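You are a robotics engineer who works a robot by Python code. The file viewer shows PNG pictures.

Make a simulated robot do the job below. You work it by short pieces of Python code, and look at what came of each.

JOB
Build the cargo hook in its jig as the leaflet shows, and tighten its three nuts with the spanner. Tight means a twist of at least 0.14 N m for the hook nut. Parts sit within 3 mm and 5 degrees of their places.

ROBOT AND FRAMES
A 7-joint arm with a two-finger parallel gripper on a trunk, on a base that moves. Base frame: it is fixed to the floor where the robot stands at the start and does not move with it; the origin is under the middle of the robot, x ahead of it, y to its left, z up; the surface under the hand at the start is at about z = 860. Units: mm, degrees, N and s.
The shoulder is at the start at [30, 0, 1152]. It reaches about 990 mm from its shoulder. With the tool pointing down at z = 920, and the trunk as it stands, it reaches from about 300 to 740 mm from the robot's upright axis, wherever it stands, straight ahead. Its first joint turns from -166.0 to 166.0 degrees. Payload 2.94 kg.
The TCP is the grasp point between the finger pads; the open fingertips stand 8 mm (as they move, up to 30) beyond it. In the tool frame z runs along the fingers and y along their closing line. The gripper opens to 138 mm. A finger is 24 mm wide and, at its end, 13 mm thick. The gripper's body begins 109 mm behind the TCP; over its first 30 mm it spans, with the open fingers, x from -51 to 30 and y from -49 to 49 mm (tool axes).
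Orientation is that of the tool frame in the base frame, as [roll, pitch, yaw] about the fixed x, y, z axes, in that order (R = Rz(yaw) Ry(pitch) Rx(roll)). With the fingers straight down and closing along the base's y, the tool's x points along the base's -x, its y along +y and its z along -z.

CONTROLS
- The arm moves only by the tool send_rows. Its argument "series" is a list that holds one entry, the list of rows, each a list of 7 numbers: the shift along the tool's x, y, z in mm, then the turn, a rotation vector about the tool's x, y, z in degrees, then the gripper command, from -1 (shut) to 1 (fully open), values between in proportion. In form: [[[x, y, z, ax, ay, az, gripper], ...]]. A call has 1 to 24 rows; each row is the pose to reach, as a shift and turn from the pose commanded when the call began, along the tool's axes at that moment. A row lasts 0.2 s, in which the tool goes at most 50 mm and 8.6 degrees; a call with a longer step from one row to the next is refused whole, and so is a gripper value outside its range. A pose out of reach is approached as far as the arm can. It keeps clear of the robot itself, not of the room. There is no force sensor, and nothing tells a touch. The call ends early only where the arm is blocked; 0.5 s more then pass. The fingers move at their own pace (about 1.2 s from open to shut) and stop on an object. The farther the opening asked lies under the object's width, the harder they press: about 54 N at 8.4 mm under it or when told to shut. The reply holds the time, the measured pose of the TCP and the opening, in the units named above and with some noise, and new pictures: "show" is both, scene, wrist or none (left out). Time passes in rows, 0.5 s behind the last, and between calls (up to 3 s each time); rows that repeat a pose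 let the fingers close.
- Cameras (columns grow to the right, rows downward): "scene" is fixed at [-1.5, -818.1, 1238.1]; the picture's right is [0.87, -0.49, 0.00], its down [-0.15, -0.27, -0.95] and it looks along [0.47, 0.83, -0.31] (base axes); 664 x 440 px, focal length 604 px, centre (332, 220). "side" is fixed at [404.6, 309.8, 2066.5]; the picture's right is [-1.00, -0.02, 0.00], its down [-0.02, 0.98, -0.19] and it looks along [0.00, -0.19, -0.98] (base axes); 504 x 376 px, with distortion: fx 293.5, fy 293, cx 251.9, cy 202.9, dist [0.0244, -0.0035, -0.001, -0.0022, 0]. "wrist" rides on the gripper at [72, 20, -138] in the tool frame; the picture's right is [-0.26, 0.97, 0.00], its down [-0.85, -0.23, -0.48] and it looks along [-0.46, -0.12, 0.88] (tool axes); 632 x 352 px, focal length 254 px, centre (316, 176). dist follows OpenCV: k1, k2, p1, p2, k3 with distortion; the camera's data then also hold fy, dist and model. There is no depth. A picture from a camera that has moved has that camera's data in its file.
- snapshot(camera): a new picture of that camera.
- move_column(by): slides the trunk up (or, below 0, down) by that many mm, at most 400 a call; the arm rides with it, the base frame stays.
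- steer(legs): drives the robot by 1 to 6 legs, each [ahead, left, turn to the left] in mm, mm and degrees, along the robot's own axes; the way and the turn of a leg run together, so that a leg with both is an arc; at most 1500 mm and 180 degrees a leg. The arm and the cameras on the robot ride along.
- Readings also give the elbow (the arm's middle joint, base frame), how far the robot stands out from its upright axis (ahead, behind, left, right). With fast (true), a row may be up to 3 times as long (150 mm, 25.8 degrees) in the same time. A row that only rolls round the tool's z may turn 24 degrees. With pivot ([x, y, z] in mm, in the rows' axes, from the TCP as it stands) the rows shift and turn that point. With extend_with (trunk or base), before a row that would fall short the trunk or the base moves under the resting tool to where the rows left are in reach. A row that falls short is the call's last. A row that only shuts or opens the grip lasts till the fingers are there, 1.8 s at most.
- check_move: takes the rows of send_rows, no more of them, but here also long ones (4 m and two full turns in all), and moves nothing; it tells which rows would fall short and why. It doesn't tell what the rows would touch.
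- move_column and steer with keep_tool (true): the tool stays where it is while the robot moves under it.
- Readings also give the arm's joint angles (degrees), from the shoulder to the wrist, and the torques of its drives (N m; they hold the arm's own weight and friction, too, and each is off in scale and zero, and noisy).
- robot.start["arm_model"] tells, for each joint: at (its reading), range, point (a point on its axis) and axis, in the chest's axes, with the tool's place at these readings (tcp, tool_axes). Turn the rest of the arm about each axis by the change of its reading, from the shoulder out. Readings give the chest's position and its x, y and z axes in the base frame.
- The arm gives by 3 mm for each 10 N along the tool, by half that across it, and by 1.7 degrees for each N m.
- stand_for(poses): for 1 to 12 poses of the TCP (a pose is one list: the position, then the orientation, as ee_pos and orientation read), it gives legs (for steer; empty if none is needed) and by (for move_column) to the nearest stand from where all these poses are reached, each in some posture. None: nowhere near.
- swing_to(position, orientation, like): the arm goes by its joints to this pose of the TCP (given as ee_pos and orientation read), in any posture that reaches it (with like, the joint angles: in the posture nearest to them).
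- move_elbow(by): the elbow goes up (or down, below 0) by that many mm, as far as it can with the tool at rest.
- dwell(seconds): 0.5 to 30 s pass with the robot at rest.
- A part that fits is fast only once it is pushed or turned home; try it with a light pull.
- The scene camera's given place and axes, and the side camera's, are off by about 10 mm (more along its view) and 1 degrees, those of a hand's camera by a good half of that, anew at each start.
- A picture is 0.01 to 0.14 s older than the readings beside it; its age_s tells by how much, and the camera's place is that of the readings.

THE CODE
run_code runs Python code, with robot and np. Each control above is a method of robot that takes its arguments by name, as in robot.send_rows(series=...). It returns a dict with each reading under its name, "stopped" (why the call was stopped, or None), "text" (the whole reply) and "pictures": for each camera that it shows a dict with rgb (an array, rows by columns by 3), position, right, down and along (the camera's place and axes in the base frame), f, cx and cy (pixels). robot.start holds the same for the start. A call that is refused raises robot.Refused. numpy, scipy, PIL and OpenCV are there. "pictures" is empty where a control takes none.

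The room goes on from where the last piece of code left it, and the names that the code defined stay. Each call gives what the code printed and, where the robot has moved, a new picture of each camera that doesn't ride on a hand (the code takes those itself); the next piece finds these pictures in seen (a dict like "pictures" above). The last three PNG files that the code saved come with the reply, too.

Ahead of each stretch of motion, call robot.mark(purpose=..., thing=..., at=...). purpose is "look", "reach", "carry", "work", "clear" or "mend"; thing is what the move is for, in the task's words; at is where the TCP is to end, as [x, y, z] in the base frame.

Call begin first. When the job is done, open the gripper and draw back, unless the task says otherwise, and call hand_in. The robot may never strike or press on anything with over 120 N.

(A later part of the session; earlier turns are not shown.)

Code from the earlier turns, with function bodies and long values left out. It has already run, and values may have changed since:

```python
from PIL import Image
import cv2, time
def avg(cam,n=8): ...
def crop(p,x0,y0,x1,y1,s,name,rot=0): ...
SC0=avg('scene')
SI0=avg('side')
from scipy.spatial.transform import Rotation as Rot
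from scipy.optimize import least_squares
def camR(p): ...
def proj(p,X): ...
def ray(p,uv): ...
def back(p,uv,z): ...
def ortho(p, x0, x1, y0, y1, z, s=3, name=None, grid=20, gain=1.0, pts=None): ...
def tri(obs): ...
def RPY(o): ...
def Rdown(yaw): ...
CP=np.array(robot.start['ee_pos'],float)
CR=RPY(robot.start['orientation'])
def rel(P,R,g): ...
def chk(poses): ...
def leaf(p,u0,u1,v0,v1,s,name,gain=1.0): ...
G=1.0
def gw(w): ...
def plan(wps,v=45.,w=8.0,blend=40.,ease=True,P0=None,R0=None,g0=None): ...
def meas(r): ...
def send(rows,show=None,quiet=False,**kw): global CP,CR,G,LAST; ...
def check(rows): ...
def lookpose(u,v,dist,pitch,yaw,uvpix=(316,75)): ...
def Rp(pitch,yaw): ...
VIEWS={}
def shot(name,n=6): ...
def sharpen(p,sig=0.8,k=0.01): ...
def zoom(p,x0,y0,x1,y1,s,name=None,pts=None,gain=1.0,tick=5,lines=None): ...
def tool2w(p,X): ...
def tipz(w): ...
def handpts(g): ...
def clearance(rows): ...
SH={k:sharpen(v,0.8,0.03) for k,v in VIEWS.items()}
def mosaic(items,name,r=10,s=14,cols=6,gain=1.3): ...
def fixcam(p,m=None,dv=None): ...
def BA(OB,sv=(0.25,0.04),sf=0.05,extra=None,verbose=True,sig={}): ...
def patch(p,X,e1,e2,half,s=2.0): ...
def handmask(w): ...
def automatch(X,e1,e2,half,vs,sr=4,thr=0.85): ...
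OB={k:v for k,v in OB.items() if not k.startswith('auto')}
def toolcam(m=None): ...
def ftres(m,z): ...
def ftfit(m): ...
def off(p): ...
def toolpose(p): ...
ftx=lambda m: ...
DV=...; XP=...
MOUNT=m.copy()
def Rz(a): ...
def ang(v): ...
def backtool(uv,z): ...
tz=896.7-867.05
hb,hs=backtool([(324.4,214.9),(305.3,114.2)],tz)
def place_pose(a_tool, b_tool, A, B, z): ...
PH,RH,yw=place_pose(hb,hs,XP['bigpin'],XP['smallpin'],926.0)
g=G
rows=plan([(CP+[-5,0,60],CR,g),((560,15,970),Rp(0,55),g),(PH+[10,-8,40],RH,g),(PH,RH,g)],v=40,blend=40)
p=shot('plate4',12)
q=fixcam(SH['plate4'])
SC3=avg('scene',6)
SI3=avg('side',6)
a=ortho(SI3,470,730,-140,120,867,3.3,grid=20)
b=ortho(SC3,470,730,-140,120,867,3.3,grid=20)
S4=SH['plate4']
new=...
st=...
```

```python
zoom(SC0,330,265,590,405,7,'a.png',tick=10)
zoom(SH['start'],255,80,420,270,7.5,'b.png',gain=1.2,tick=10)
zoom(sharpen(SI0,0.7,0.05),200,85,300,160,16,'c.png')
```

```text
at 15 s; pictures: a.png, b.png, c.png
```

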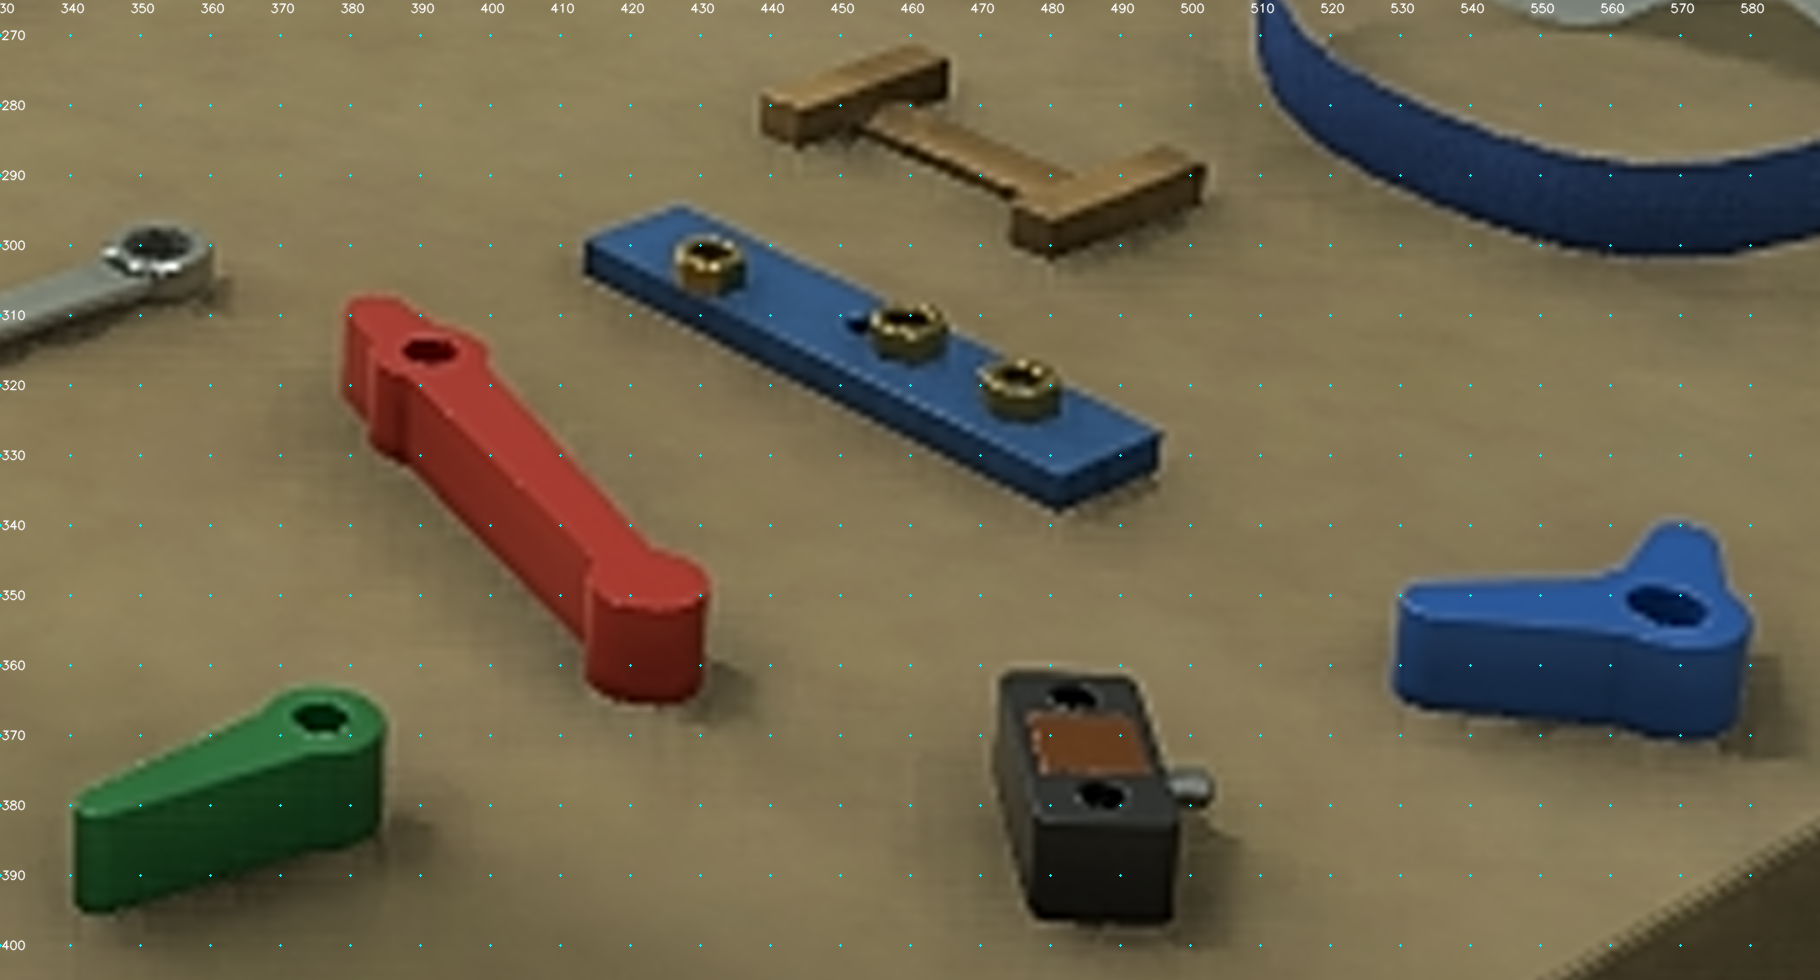

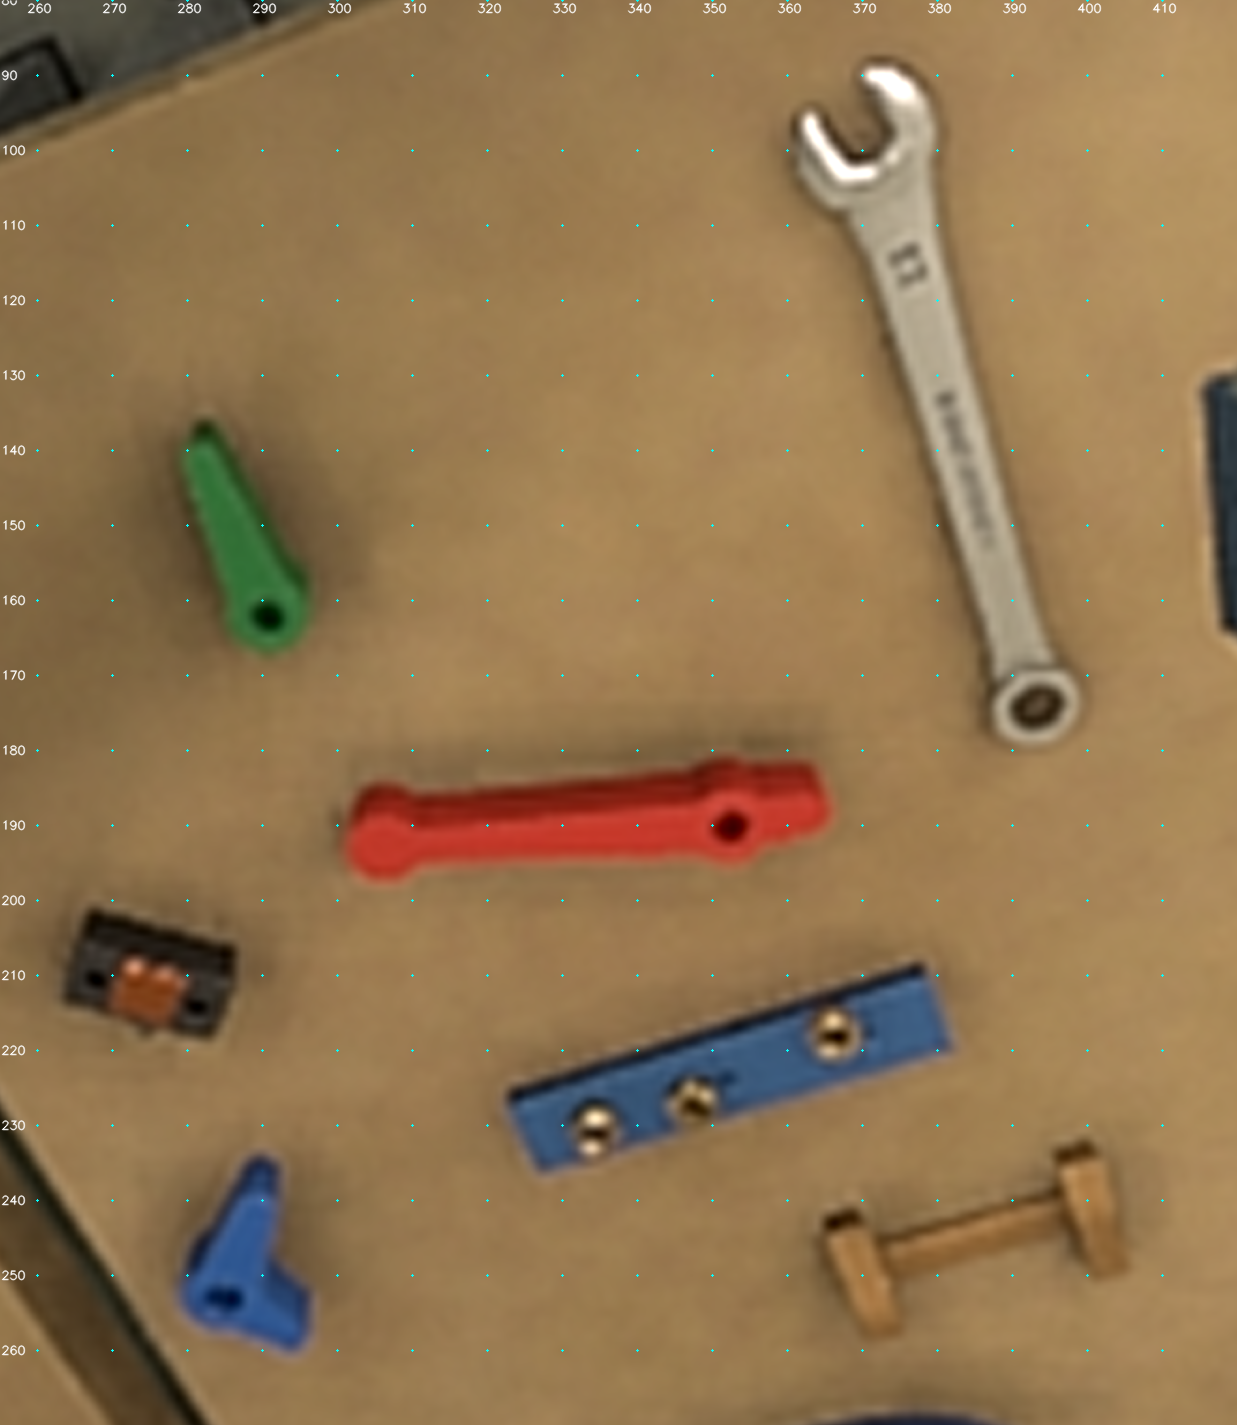

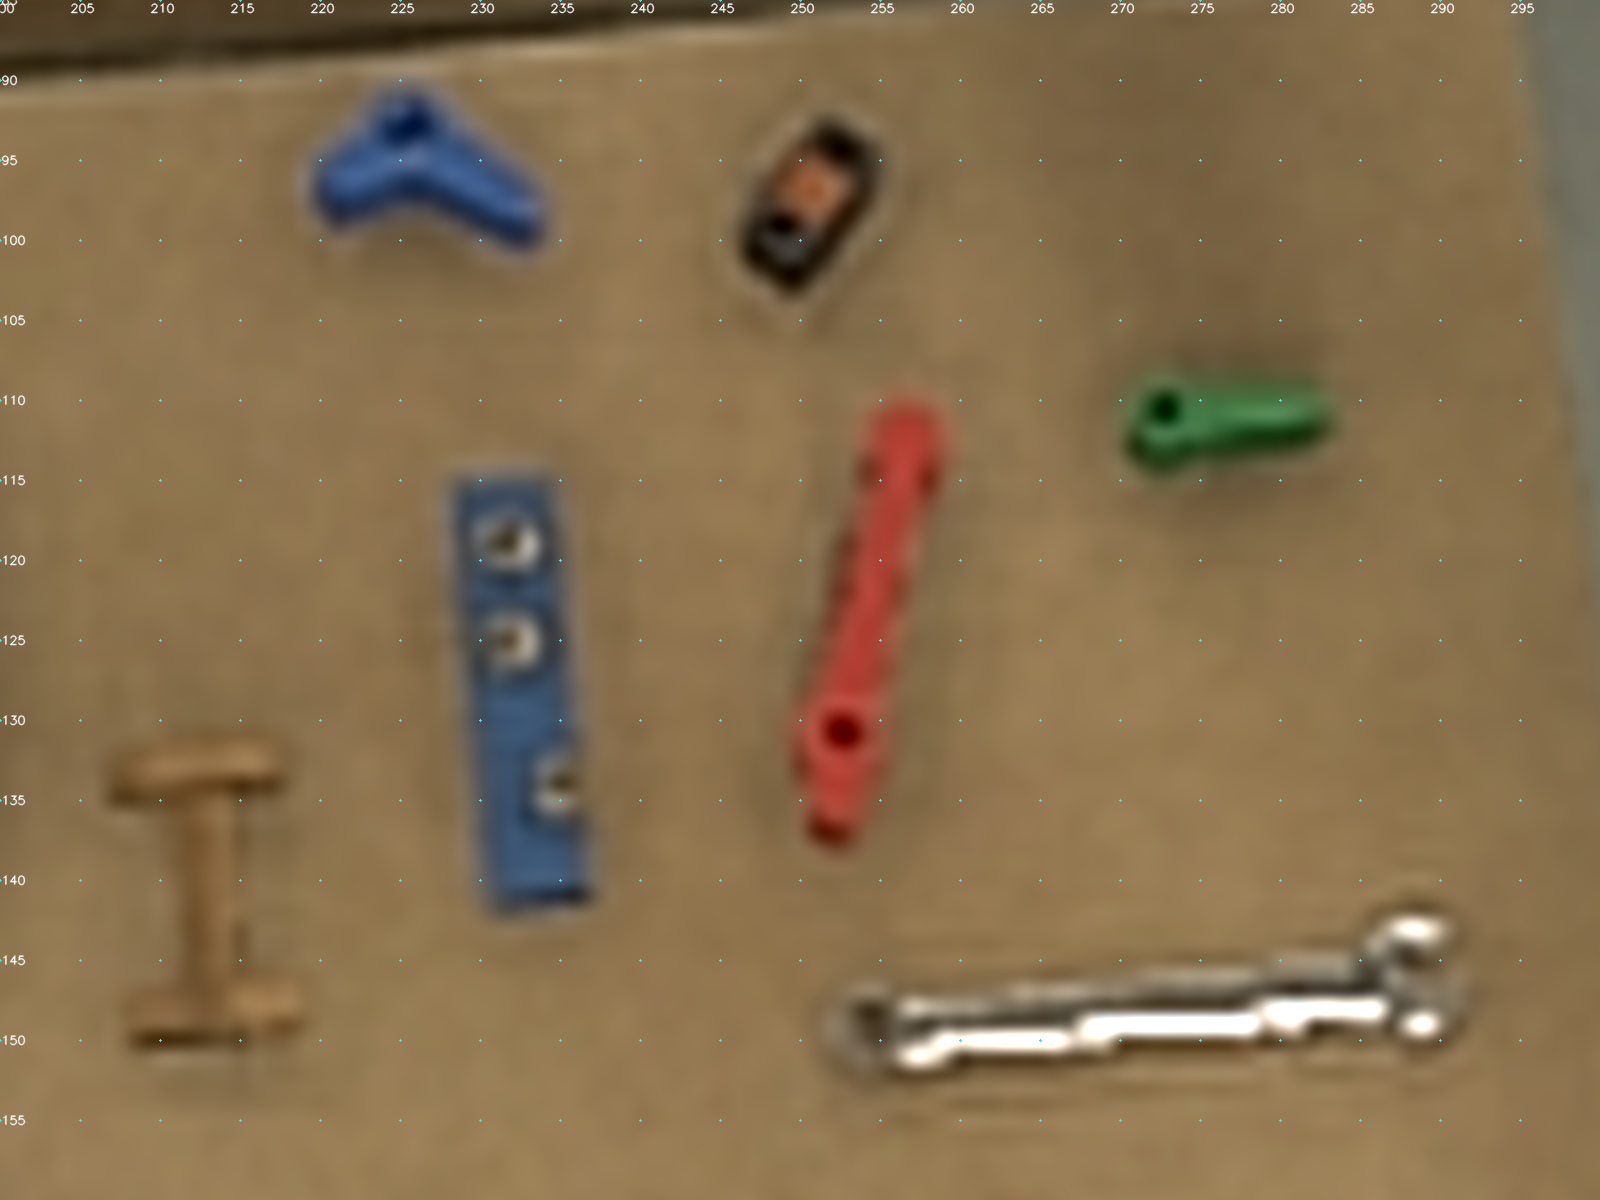

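```python
def add(v,d):
    for k,uv in d.items(): OB.setdefault(k,{})[v]=uv
add('plate4',{'bigpin':(324.6,208.6),'smallpin':(305.8,108.2),'padpin1':(234.8,29.0),'keeppin':(171.2,71.2),'padFR':(136.1,77.0),'padFL':(360.4,4.9),'jcFL':(441.4,198.6),'scFL':(430.5,192.4)})
add('start',{'padpin1':(565.7,75.1),'keeppin':(528.7,95.3),'padpin2':(567.4,52.0),'padFR':(500.2,100.3),'padFL':(618.7,58.2),'padNR':(498.8,70.0),'padNL':(624.0,23.5),'jcNR':(481.2,71.3),'scNR':(490.5,75.6),
  'greenhole':(290.7,162.2),'redhole':(352.5,190.0),'bluehole':(284.7,253.1),'solh1':(281.3,214.0),'solh2':(267.8,210.5),'ring':(393.2,174.2),'nut1':(366.3,217.9),'nut2':(347.5,227.0),'nut3':(334.5,230.7)})
add('scene',{'jcFL':(267.3,217.5),'jcFR':(336.7,249.8),'jcNR':(216.7,281.0),'jcNL':(159.0,239.7),'bigpin':(283.7,228.2),'smallpin':(237.6,239.6),'padpin1':(211.7,243.6),'padpin2':(193.4,248.2),'keeppin':(232.2,250.7),
  'padFR':(240.3,265.0),'padFL':(196.3,237.2),'padNR':(213.3,272.0),'padNL':(171.8,242.7),'scNR':(219.5,275.6),'scNL':(166.5,238.7),
  'greenhole':(375.8,367.5),'redhole':(391.4,315.1),'bluehole':(568.0,351.5),'solh1':(483.0,364.4),'solh2':(487.3,378.7),'ring':(352.5,299.8),'nut1':(431.2,301.0),'nut2':(459.7,310.6),'nut3':(475.6,318.8),
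  'bighole':(425.3,226.8),'smallhole':(457.0,240.1),'bluepost':(434.3,225.6),'redpost':(456.2,220.2),'greenpost':(494.2,221.7),'hookstud':(449.6,230.4),'studL':(411.2,221.2),'studR':(466.8,207.4),'leafRT':(414.8,84.4)})
add('side',{'scFR':(238.7,190.7),'scFL':(243.1,241.1),'scNR':(286.6,186.0),'scNL':(292.8,236.6),'bigpin':(245.1,216.9),'smallpin':(267.1,217.1),'padFR':(277.1,188.6),'padFL':(281.4,228.6),'padNR':(288.2,187.9),'padNL':(292.9,227.6),
  'greenhole':(272.8,110.5),'redhole':(252.7,130.7),'bluehole':(225.4,92.7),'leafRT':(145,216.2)})
add('jig1',{'redhole':(40.3,118.0),'ring':(105.6,97.9),'nut1':(91.3,171.2),'nut2':(68.7,184.0),'nut3':(51.3,188.2),'studL':(287.3,242.8),'studR':(315.6,304.5)})
add('leaf1',{'studR':(85.6,65.3),'leafRT':(239.3,242.6)})
VIEWS['scene']=SC0; VIEWS['side']=SI0
_fix=fixcam
def fixcam(p,m=None,dv=None):
    if 'ee' in p: return _fix(p,m,dv)
    if dv is None: dv=DV.get('side' if 'dist' in p else 'scene',np.zeros(6))
    q=dict(p); Rc=(Rot.from_rotvec(np.radians(dv[3:])).as_matrix()@camR(p).T).T
    q.update(position=np.array(p['position'])+dv[:3],right=Rc[0],down=Rc[1],along=Rc[2]); return q
def BA(OB,sv=(0.3,0.06),sf=0.05,extra=None,verbose=True,sig={}):
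    keys=[k for k in OB if len(OB[k])>1]; vs=sorted({v for k in keys for v in OB[k]})
    X0=np.array([tri([(fixcam(VIEWS[v]),uv) for v,uv in OB[k].items()])[0] for k in keys])
    idx={v:[i for i,k in enumerate(keys) if v in OB[k]] for v in vs}; uvs={v:np.array([OB[keys[i]][v] for i in idx[v]]) for v in vs}
    sg={v:np.array([sig.get(keys[i],0.15 if keys[i].startswith('auto') else 0.3) for i in idx[v]])[:,None] for v in vs}
    SV=np.array([[sv[0]]*3+[sv[1]]*3 if 'ee' in VIEWS[v] else [12]*3+[1]*3 for v in vs])
    def res(x):
        m=x[:7]; dv=x[7:7+6*len(vs)].reshape(-1,6); X=x[7+6*len(vs):].reshape(-1,3); r=[]
        for j,v in enumerate(vs): r.append(((proj(fixcam(VIEWS[v],m,dv[j]),X[idx[v]])-uvs[v])/sg[v]).ravel())
        r+= [m[:3]/6,m[3:6]/0.7,[m[6]/sf],(dv/SV).ravel()]
        if extra: r.append(extra(m))
        return np.concatenate(r)
    o=least_squares(res,np.r_[MOUNT,np.array([DV.get(v,np.zeros(6)) for v in vs]).ravel(),X0.ravel()],loss='soft_l1',f_scale=2,x_scale='jac')
    C=np.linalg.inv(o.jac.T@o.jac); x=o.x
    dv=dict(zip(vs,x[7:7+6*len(vs)].reshape(-1,6))); X=dict(zip(keys,x[7+6*len(vs):].reshape(-1,3)))
    if verbose:
        print('mount',x[:7],'+-',np.sqrt(np.diag(C))[:7],'chi2 %.0f'%(2*o.cost),'dof',len(o.fun)-len(x))
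        for v in vs:
            e=proj(fixcam(VIEWS[v],x[:7],dv[v]),np.array([X[keys[i]] for i in idx[v]]))-uvs[v]
            print(v,dv[v],'rms px',np.sqrt(np.mean(e**2)).round(2),len(idx[v]),[(keys[i],e[j].round(1).tolist()) for j,i in enumerate(idx[v]) if abs(e[j]).max()>0.7])
    return x[:7],dv,X
m,DV,XP=BA(OB,extra=ftx); MOUNT=m.copy(); print(ftfit(m))
for k in XP: print(k,XP[k])
```

```text
mount [ 6.12  1.43 -8.8  -0.22 -0.47 -0.46 -0.01] +- [0.38 0.29 0.67 0.07 0.07 0.05 0.05] chi2 112 dof 165
jig1 [-0.25  0.24  0.3   0.05 -0.03 -0.  ] rms px 0.15 25 []
leaf1 [ 0.02  0.01 -0.07  0.01  0.    0.  ] rms px 0.07 6 []
plate1 [ 0.02 -0.01 -0.17 -0.   -0.    0.03] rms px 0.22 18 []
plate2 [ 0.01 -0.17 -0.05 -0.02 -0.02  0.02] rms px 0.18 9 []
plate4 [ 0.04 -0.09  0.07 -0.01  0.02 -0.03] rms px 0.18 8 []
scene [ -2.03   1.69 -10.52   0.71  -0.23   0.1 ] rms px 0.2 32 []
side [-2.02  2.41 -2.37 -0.05  0.01 -0.1 ] rms px 0.19 14 []
start [ 0.15  0.03 -0.05 -0.02 -0.02 -0.02] rms px 0.19 25 []
[12.11  0.59  6.48 23.11]
jcFR [474.39  20.41 873.46]
jcFL [446.88 250.97 873.54]
bigpin [432.34 141.22 885.75]
smallpin [342.35 139.23 878.67]
scFR [462.36  29.68 875.52]
scFL [437.39 240.11 874.98]
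bighole [694.9   64.29 866.49]
smallhole [698.55 -25.54 866.49]
bluepost [668.44   3.29 890.33]
redpost [726.2   10.72 889.78]
greenpost [780.14 -33.26 889.82]
hookstud [652.34 -57.68 900.86]
g1 [760.65  23.22 877.13]
g2 [763.77   0.2  876.92]
leafRB [597.63 162.74 866.47]
auto0 [456.76  51.3  874.8 ]
auto1 [614.95 197.66 905.35]
auto2 [627.18 199.06 926.19]
sol1 [712.44  35.94 876.63]
sol2 [684.67  32.4  877.28]
padpin1 [284.39 104.49 891.5 ]
keeppin [301.6   55.46 891.67]
padFR [302.05  21.92 878.8 ]
padFL [282.72 184.38 880.24]
padpin2 [251.7  100.35 891.19]
padNR [255.58  15.87 878.83]
padNL [236.71 180.46 878.54]
jcNR [252.69  -6.16 872.71]
scNR [261.9    6.66 874.92]
greenhole [ 322.05 -332.52  877.33]
redhole [ 408.64 -236.7   878.02]
bluehole [ 531.7  -412.2   877.67]
solh1 [ 427.71 -385.5   877.57]
solh2 [ 412.39 -408.75  877.11]
ring [ 399.57 -155.48  868.83]
nut1 [ 485.17 -221.78  874.18]
nut2 [ 499.06 -263.98  874.03]
nut3 [ 501.57 -292.14  873.79]
scNL [237.03 216.74 874.99]
studL [627.68  18.68 900.81]
studR [774.39  37.55 900.85]
leafRT [ 746.78  181.44 1125.44]
at 15 s; pictures: none, as the robot has not moved
```

```python
SCc=fixcam(SC3); SIc=fixcam(SI3)
ZT=861.8
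# plate model: axes a (toward lug), b (to the left), origin big hole, z from plate top
o=XP['bighole'].copy(); o[2]=866.5; YP0=97.2
PM={k:Rz(-YP0).apply(XP[k]-o) for k in ['bighole','smallhole','bluepost','redpost','greenpost','hookstud','studL','studR','g1','g2','sol1','sol2']}
for k in PM: print(k,PM[k])
outl=np.array([(799.5,-46),(766,-51),(755,-30.5),(686,-39),(681,-78.5),(626,-85),(611,32),(665,45),(670,83.5),(714,89),(729,53),(787,53)],float)
OUT=Rz(-YP0).apply(np.c_[outl-o[:2],np.zeros(len(outl))])
M=cv2.moments(OUT[:,:2].astype(np.float32)); A=M['m00']-380-80; c=np.array([M['m10'],M['m01']])-80*PM['smallhole'][:2]
vol={'bluepost':113*23,'redpost':78*23,'greenpost':50*23,'hookstud':200*17+50*17,'studL':154*17+50*17,'studR':154*17+50*17}
for rho in (1,2.9):
    V=A*4.6+rho*sum(vol.values()); com=(c*4.6+rho*sum(vol[k]*PM[k][:2] for k in vol))/V; print(com,V)
COM=np.r_[com,0]
def fitpose(model,obs,x0,free=(0,1,5)):
    # x = x,y,z,rx,ry,yaw ; obs=[(cam,{key:uv})]
    x0=np.array(x0,float)
    def T(x): return Rz(x[5])*Rot.from_rotvec(np.radians([x[3],x[4],0])),x[:3]
    def full(y): x=x0.copy(); x[list(free)]=y; return x
    def res(y):
        R,t=T(full(y)); return np.concatenate([(proj(c,R.apply(np.array([model[k] for k in d]))+t)-np.array(list(d.values()))).ravel() for c,d in obs])
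    s=least_squares(res,x0[list(free)],loss='soft_l1',f_scale=0.5); x=full(s.x)
    print('pose',x,'rms',np.sqrt(np.mean(s.fun**2)).round(2)); return x,T(x)
x,(Rq,tq)=fitpose(PM,[(SCc,{'bighole':(411.3,232.0),'smallhole':(404.3,248.2),'bluepost':(390.8,228.7),'redpost':(423.7,230.6),'greenpost':(451.6,241.2),'hookstud':(374.3,233.0),'studL':(369.8,218.6),'studR':(453.4,222.7)})],[655,50,866.5,0,0,52])
ortho(SIc,470,730,-140,120,866.5,4,'a.png',pts=[Rq.apply(v)+tq for v in list(PM.values())+list(OUT)+[COM]])
print(Rq.apply(PM['bluepost'])+tq, ang(PM['bluepost']-COM), ang(COM-PM['redpost']))
```

```text
bighole [ 0.    0.   -0.01]
smallhole [-89.58   7.64  -0.01]
bluepost [-57.2   33.9   23.83]
redpost [-57.07 -24.33  23.28]
greenpost [-107.46  -72.34   23.32]
hookstud [-115.68   57.51   34.36]
studL [-36.82  72.41  34.31]
studR [-36.49 -75.51  34.35]
g1 [-48.98 -60.08  10.63]
g2 [-72.21 -60.3   10.42]
sol1 [-30.32 -13.85  10.13]
sol2 [-30.36  14.15  10.78]
[-63.96   4.2 ] 106779.75241084912
[-64.65   5.91] 138564.85241084913
pose [652.27  50.6  866.5    0.     0.    50.87] rms 0.28
[589.88  27.63 890.33] 75.09010715480656 104.07429436304248
at 15 s; pictures: a.png
```

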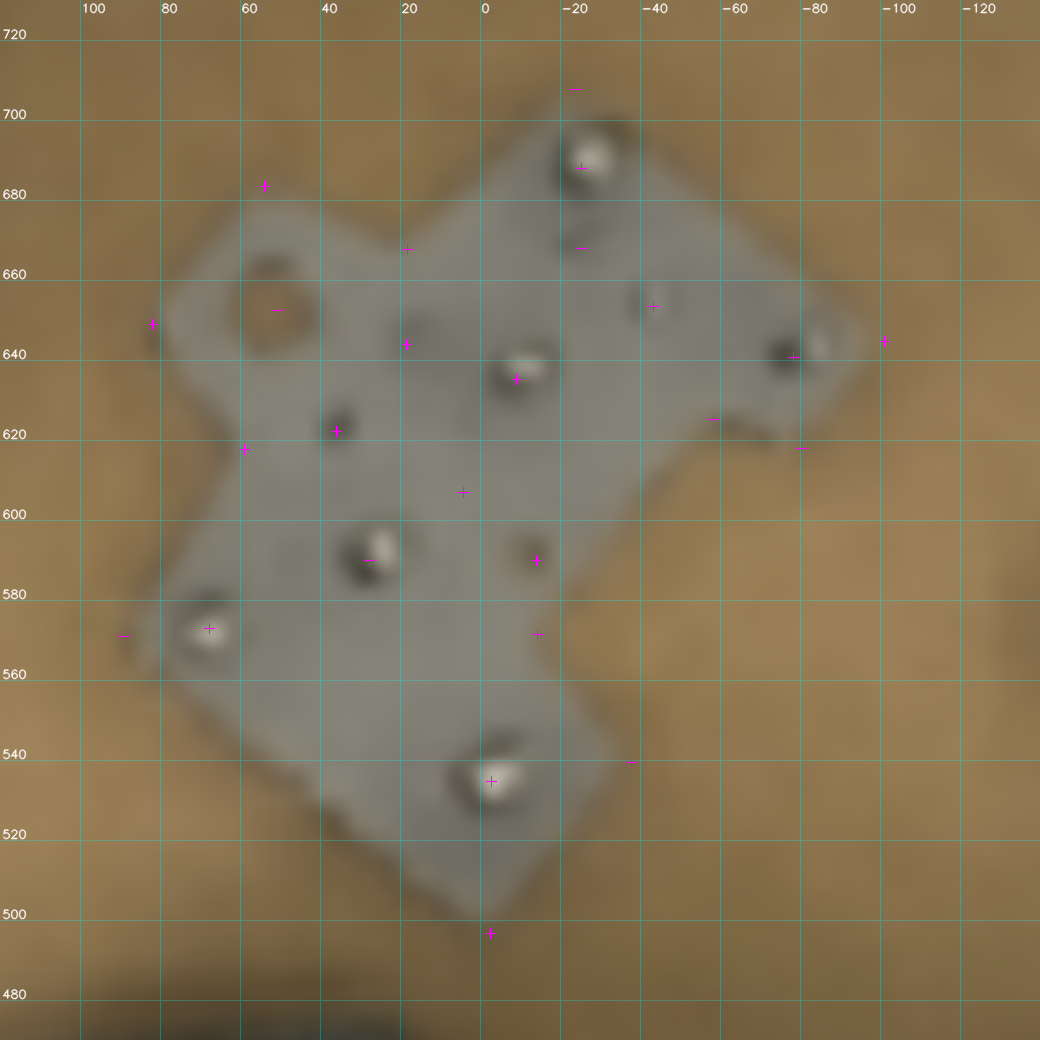

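```python
def tipfit(w,d):
    # d: {(sx,sy):uv}
    s=least_squares(lambda z: np.concatenate([proj(toolcam(),[sx*12.1,sy*(w/2+0.5+z[1]),z[0]])[0]-uv for (sx,sy),uv in d.items()]+[[z[1]/3]]),[25,0]); return s.x,s.fun
print(tipfit(55.6,{(1,-1):(272.3,153.5),(-1,-1):(283.3,180.0),(1,1):(347.8,135.2)}))
print(tipfit(86.4,{(1,-1):(252.8,160.6),(-1,-1):(263.8,187.0),(1,1):(370.0,131.5)}))
Pp=Rq.apply(PM['bluepost'])+tq; yw=50.87-15
PA=np.array([Pp[0],Pp[1],940.])
rows=plan([(CP+[15,-8,40],Rp(0,8),gw(50)),(PA+[-25,10,30],Rp(0,yw),gw(30)),(PA,Rp(0,yw),gw(28))],v=45,blend=40)
print(len(rows),check(rows),clearance(rows))
robot.mark(purpose='mend',thing='back plate',at=[Pp[0],Pp[1],900])
r=send(rows)
def look(name,n=12):
    p=shot(name,n); SH[name]=sharpen(p,0.8,0.03); return fixcam(SH[name])
q=look('plate5')
zoom(q,130,0,530,300,4.5,'a.png',pts=proj(q,[Rq.apply(v)+tq for v in PM.values()]),tick=20)
zoom(q,270,125,350,200,16,'b.png',gain=1.4)
```

```text
(array([27.86,  0.34]), array([ 0.57, -0.08, -0.31,  0.47,  0.05, -0.41,  0.11]))
(array([23.94,  0.26]), array([-0.19, -0.2 ,  0.15,  0.28, -0.1 , -0.13,  0.09]))
8 every row is in reach leaflet 113 wall 182
t 16.7 cmd [589.88  27.63 940.  ] err [ 1.02 -1.03  1.  ] rot err [-0.09  0.3  -0.07] w 29.1 
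  q [14.6, 44.3, 26.1, 86.0, -21.9, 55.1, -18.1] tq [-0.46, -19.8, 2.03, -6.33, -0.03, -0.02, 0.05] chest [-0.1, -0.4, 1152.6]
at 17 s; pictures: scene, side, a.png, b.png
```

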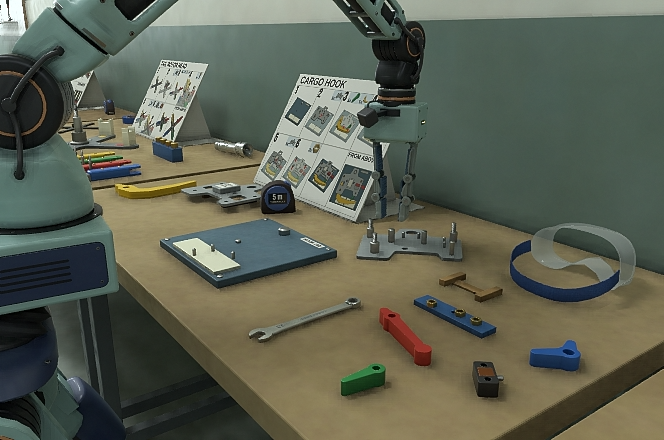

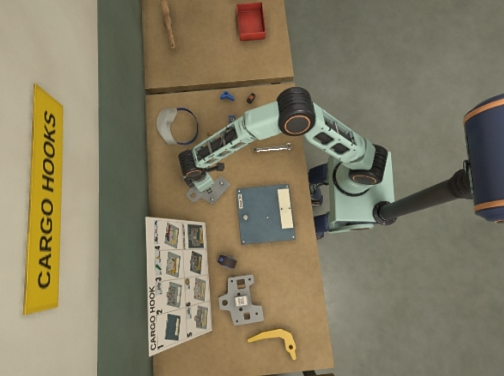

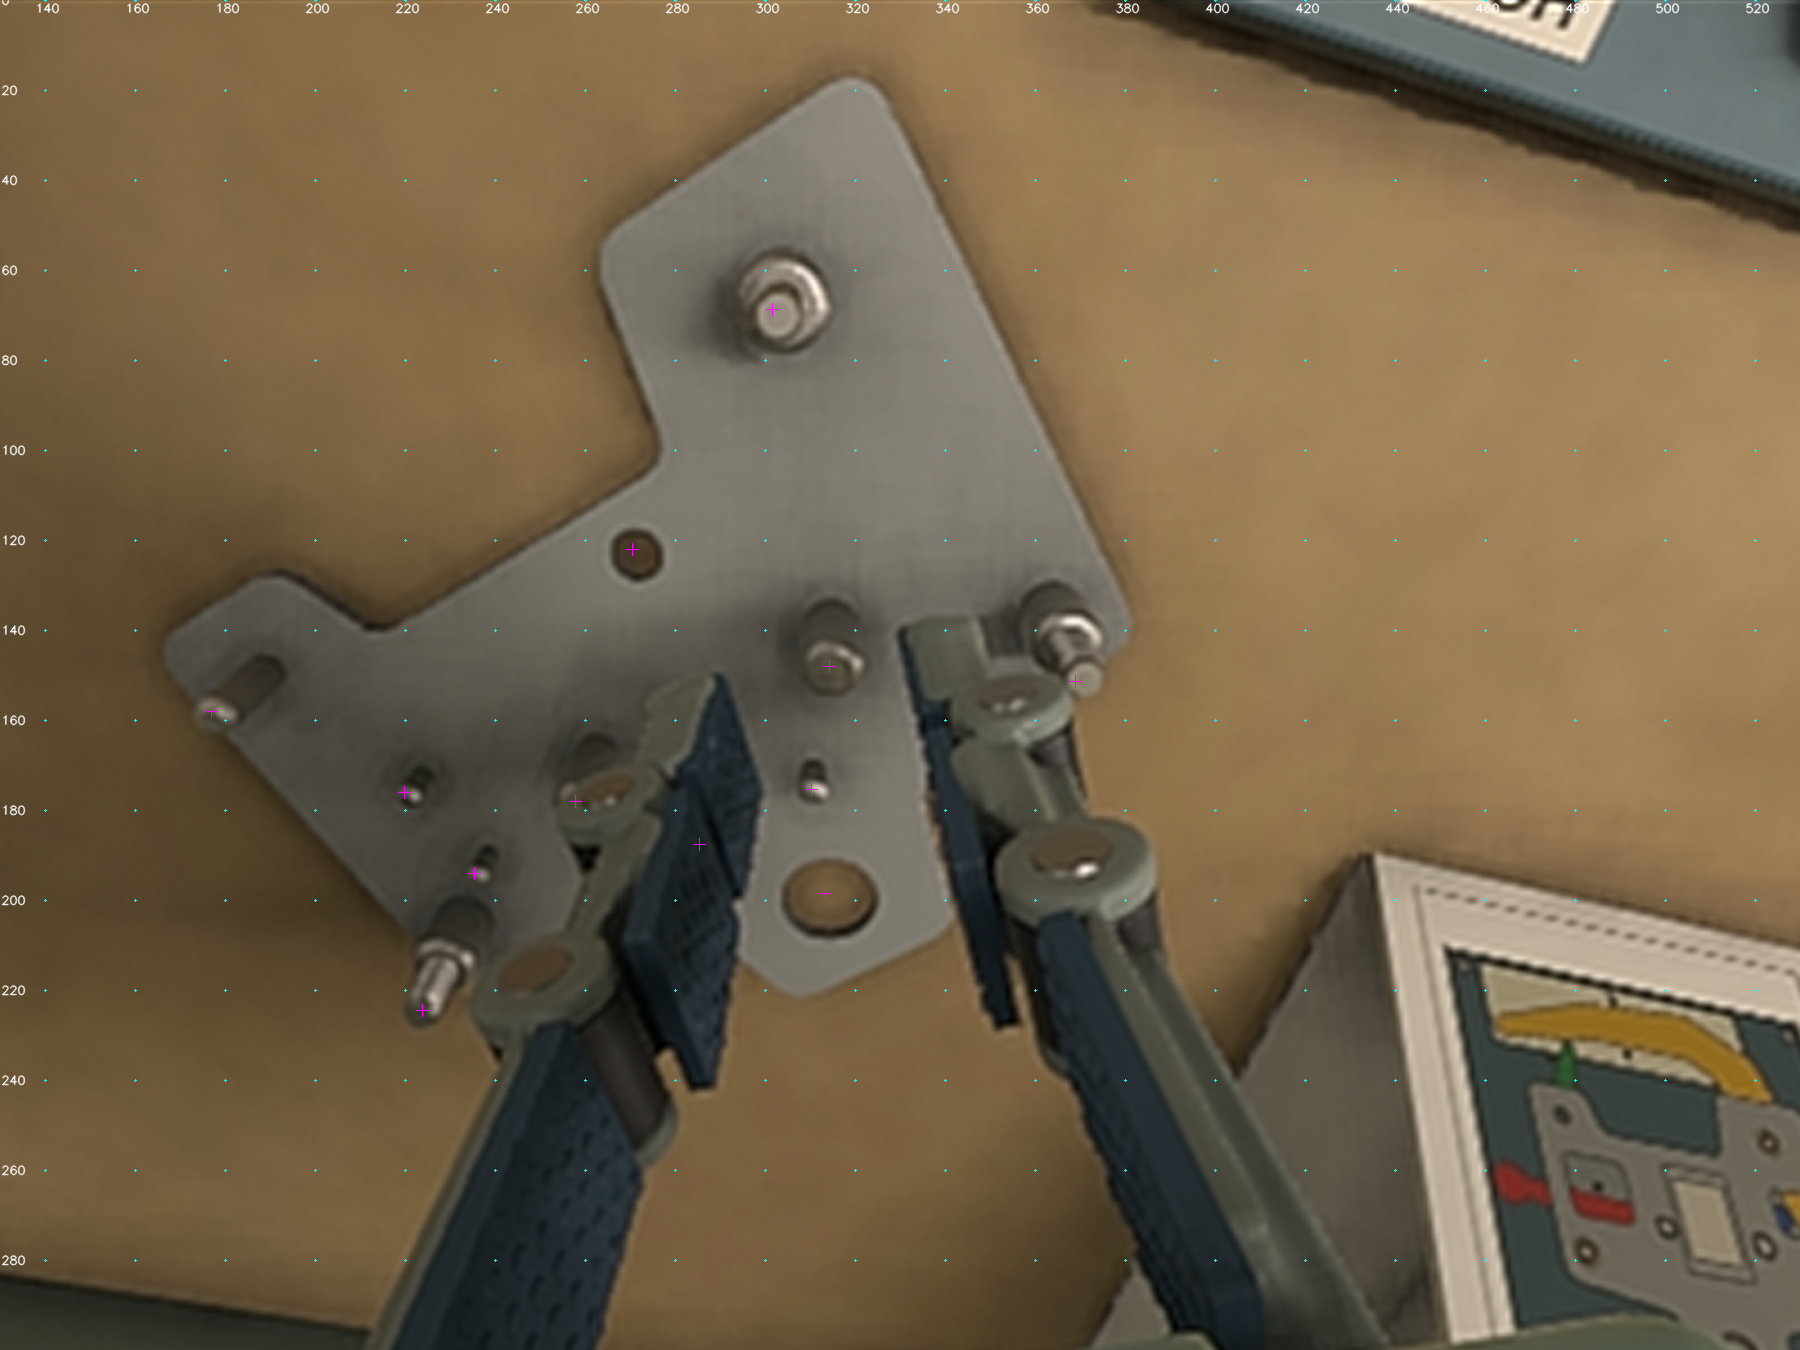

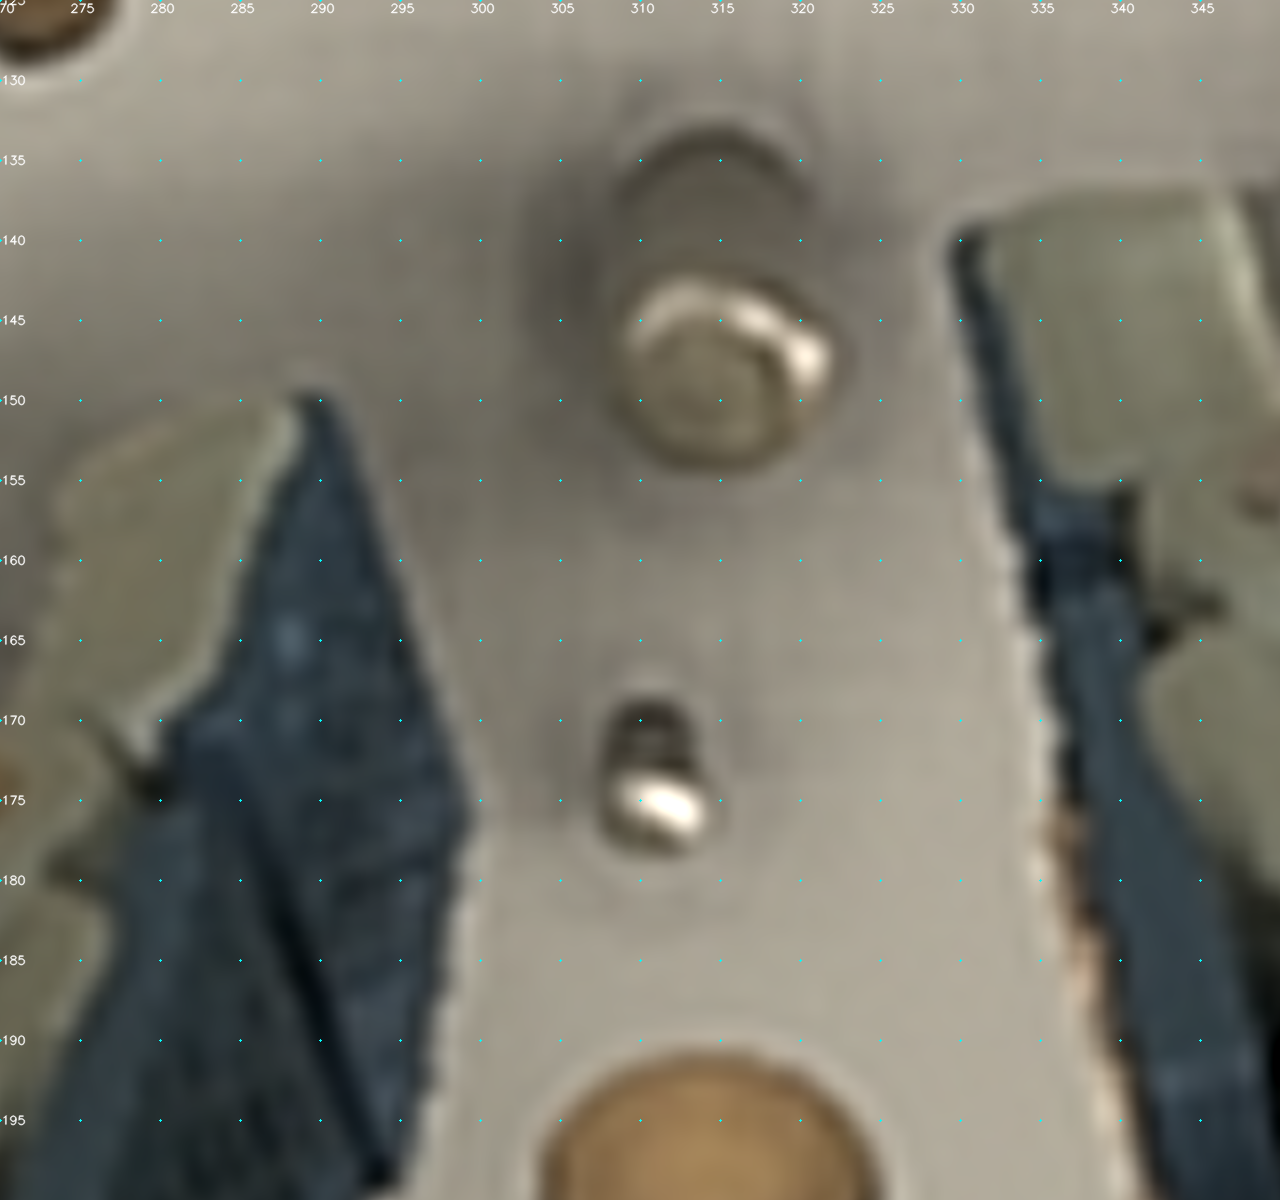

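```python
print(tipfit(29.1,{(1,-1):(290.3,149.3),(-1,-1):(299.7,176.0),(1,1):(329.2,139.6)}))
x,(Rq,tq)=fitpose(PM,[(q,{'bighole':(314.3,199.3),'smallhole':(271.6,123.1),'bluepost':(314.6,149.8),'hookstud':(302.3,70.0),'studL':(371.0,150.9),'studR':(223.6,225.0)})],x)
Pp=Rq.apply(PM['bluepost'])+tq; print(Pp,q['tP']-CP)
```

```text
(array([27.99, -0.22]), array([ 0.17, -0.31, -0.03,  0.49,  0.06, -0.25, -0.07]))
pose [652.73  51.57 866.5    0.     0.    50.96] rms 0.73
[590.37  28.49 890.33] [-0.13 -0.43  0.42]
at 17 s; pictures: none, as the robot has not moved
```

```python
def tipz(w): return float(np.interp(w,[0,15,30,45,56,70,86,92,115,138],[27.5,28.2,28.6,28.6,28.1,26.6,24,23,16.5,6.5]))
PG=np.array([Pp[0],Pp[1],897.3]); RG=CR
robot.mark(purpose='mend',thing='back plate',at=PG.tolist())
r=send(plan([(PG,RG,G)],v=20)+[(PG,RG,G),(PG,RG,-1)])
q=look('plate6',8)
r=send([(PG+[0,0,3],RG,-1),(PG+[0,0,8],RG,-1)])
q2=look('plate7',8)
Image.fromarray(np.vstack([zoom(q,100,0,460,260,3.5,tick=20),zoom(q2,100,0,460,260,3.5,tick=20)])).save('a.png')
zoom(avg('scene',3),345,190,475,270,12,'b.png')
```

```text
t 18.5 cmd [590.37  28.49 897.3 ] err [-0.47 -0.39  0.  ] rot err [-0.12  0.16 -0.07] w 12.1 
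  q [14.1, 48.2, 25.4, 87.0, -24.5, 50.6, -16.1] tq [-0.67, -20.38, 2.81, -6.12, 0.21, 0.06, -0.01] chest [0.1, -0.4, 1151.7]
t 19.6 cmd [590.37  28.49 905.3 ] err [-0.07  0.11  0.9 ] rot err [ 0.16  0.12 -0.17] w 12.1 
  q [14.4, 47.4, 25.8, 87.0, -24.0, 51.3, -16.6] tq [-0.79, -23.13, 2.73, -7.38, -0.11, -0.11, 0.06] chest [0.3, -0.4, 1151.8]
at 20 s; pictures: scene, side, a.png, b.png
```

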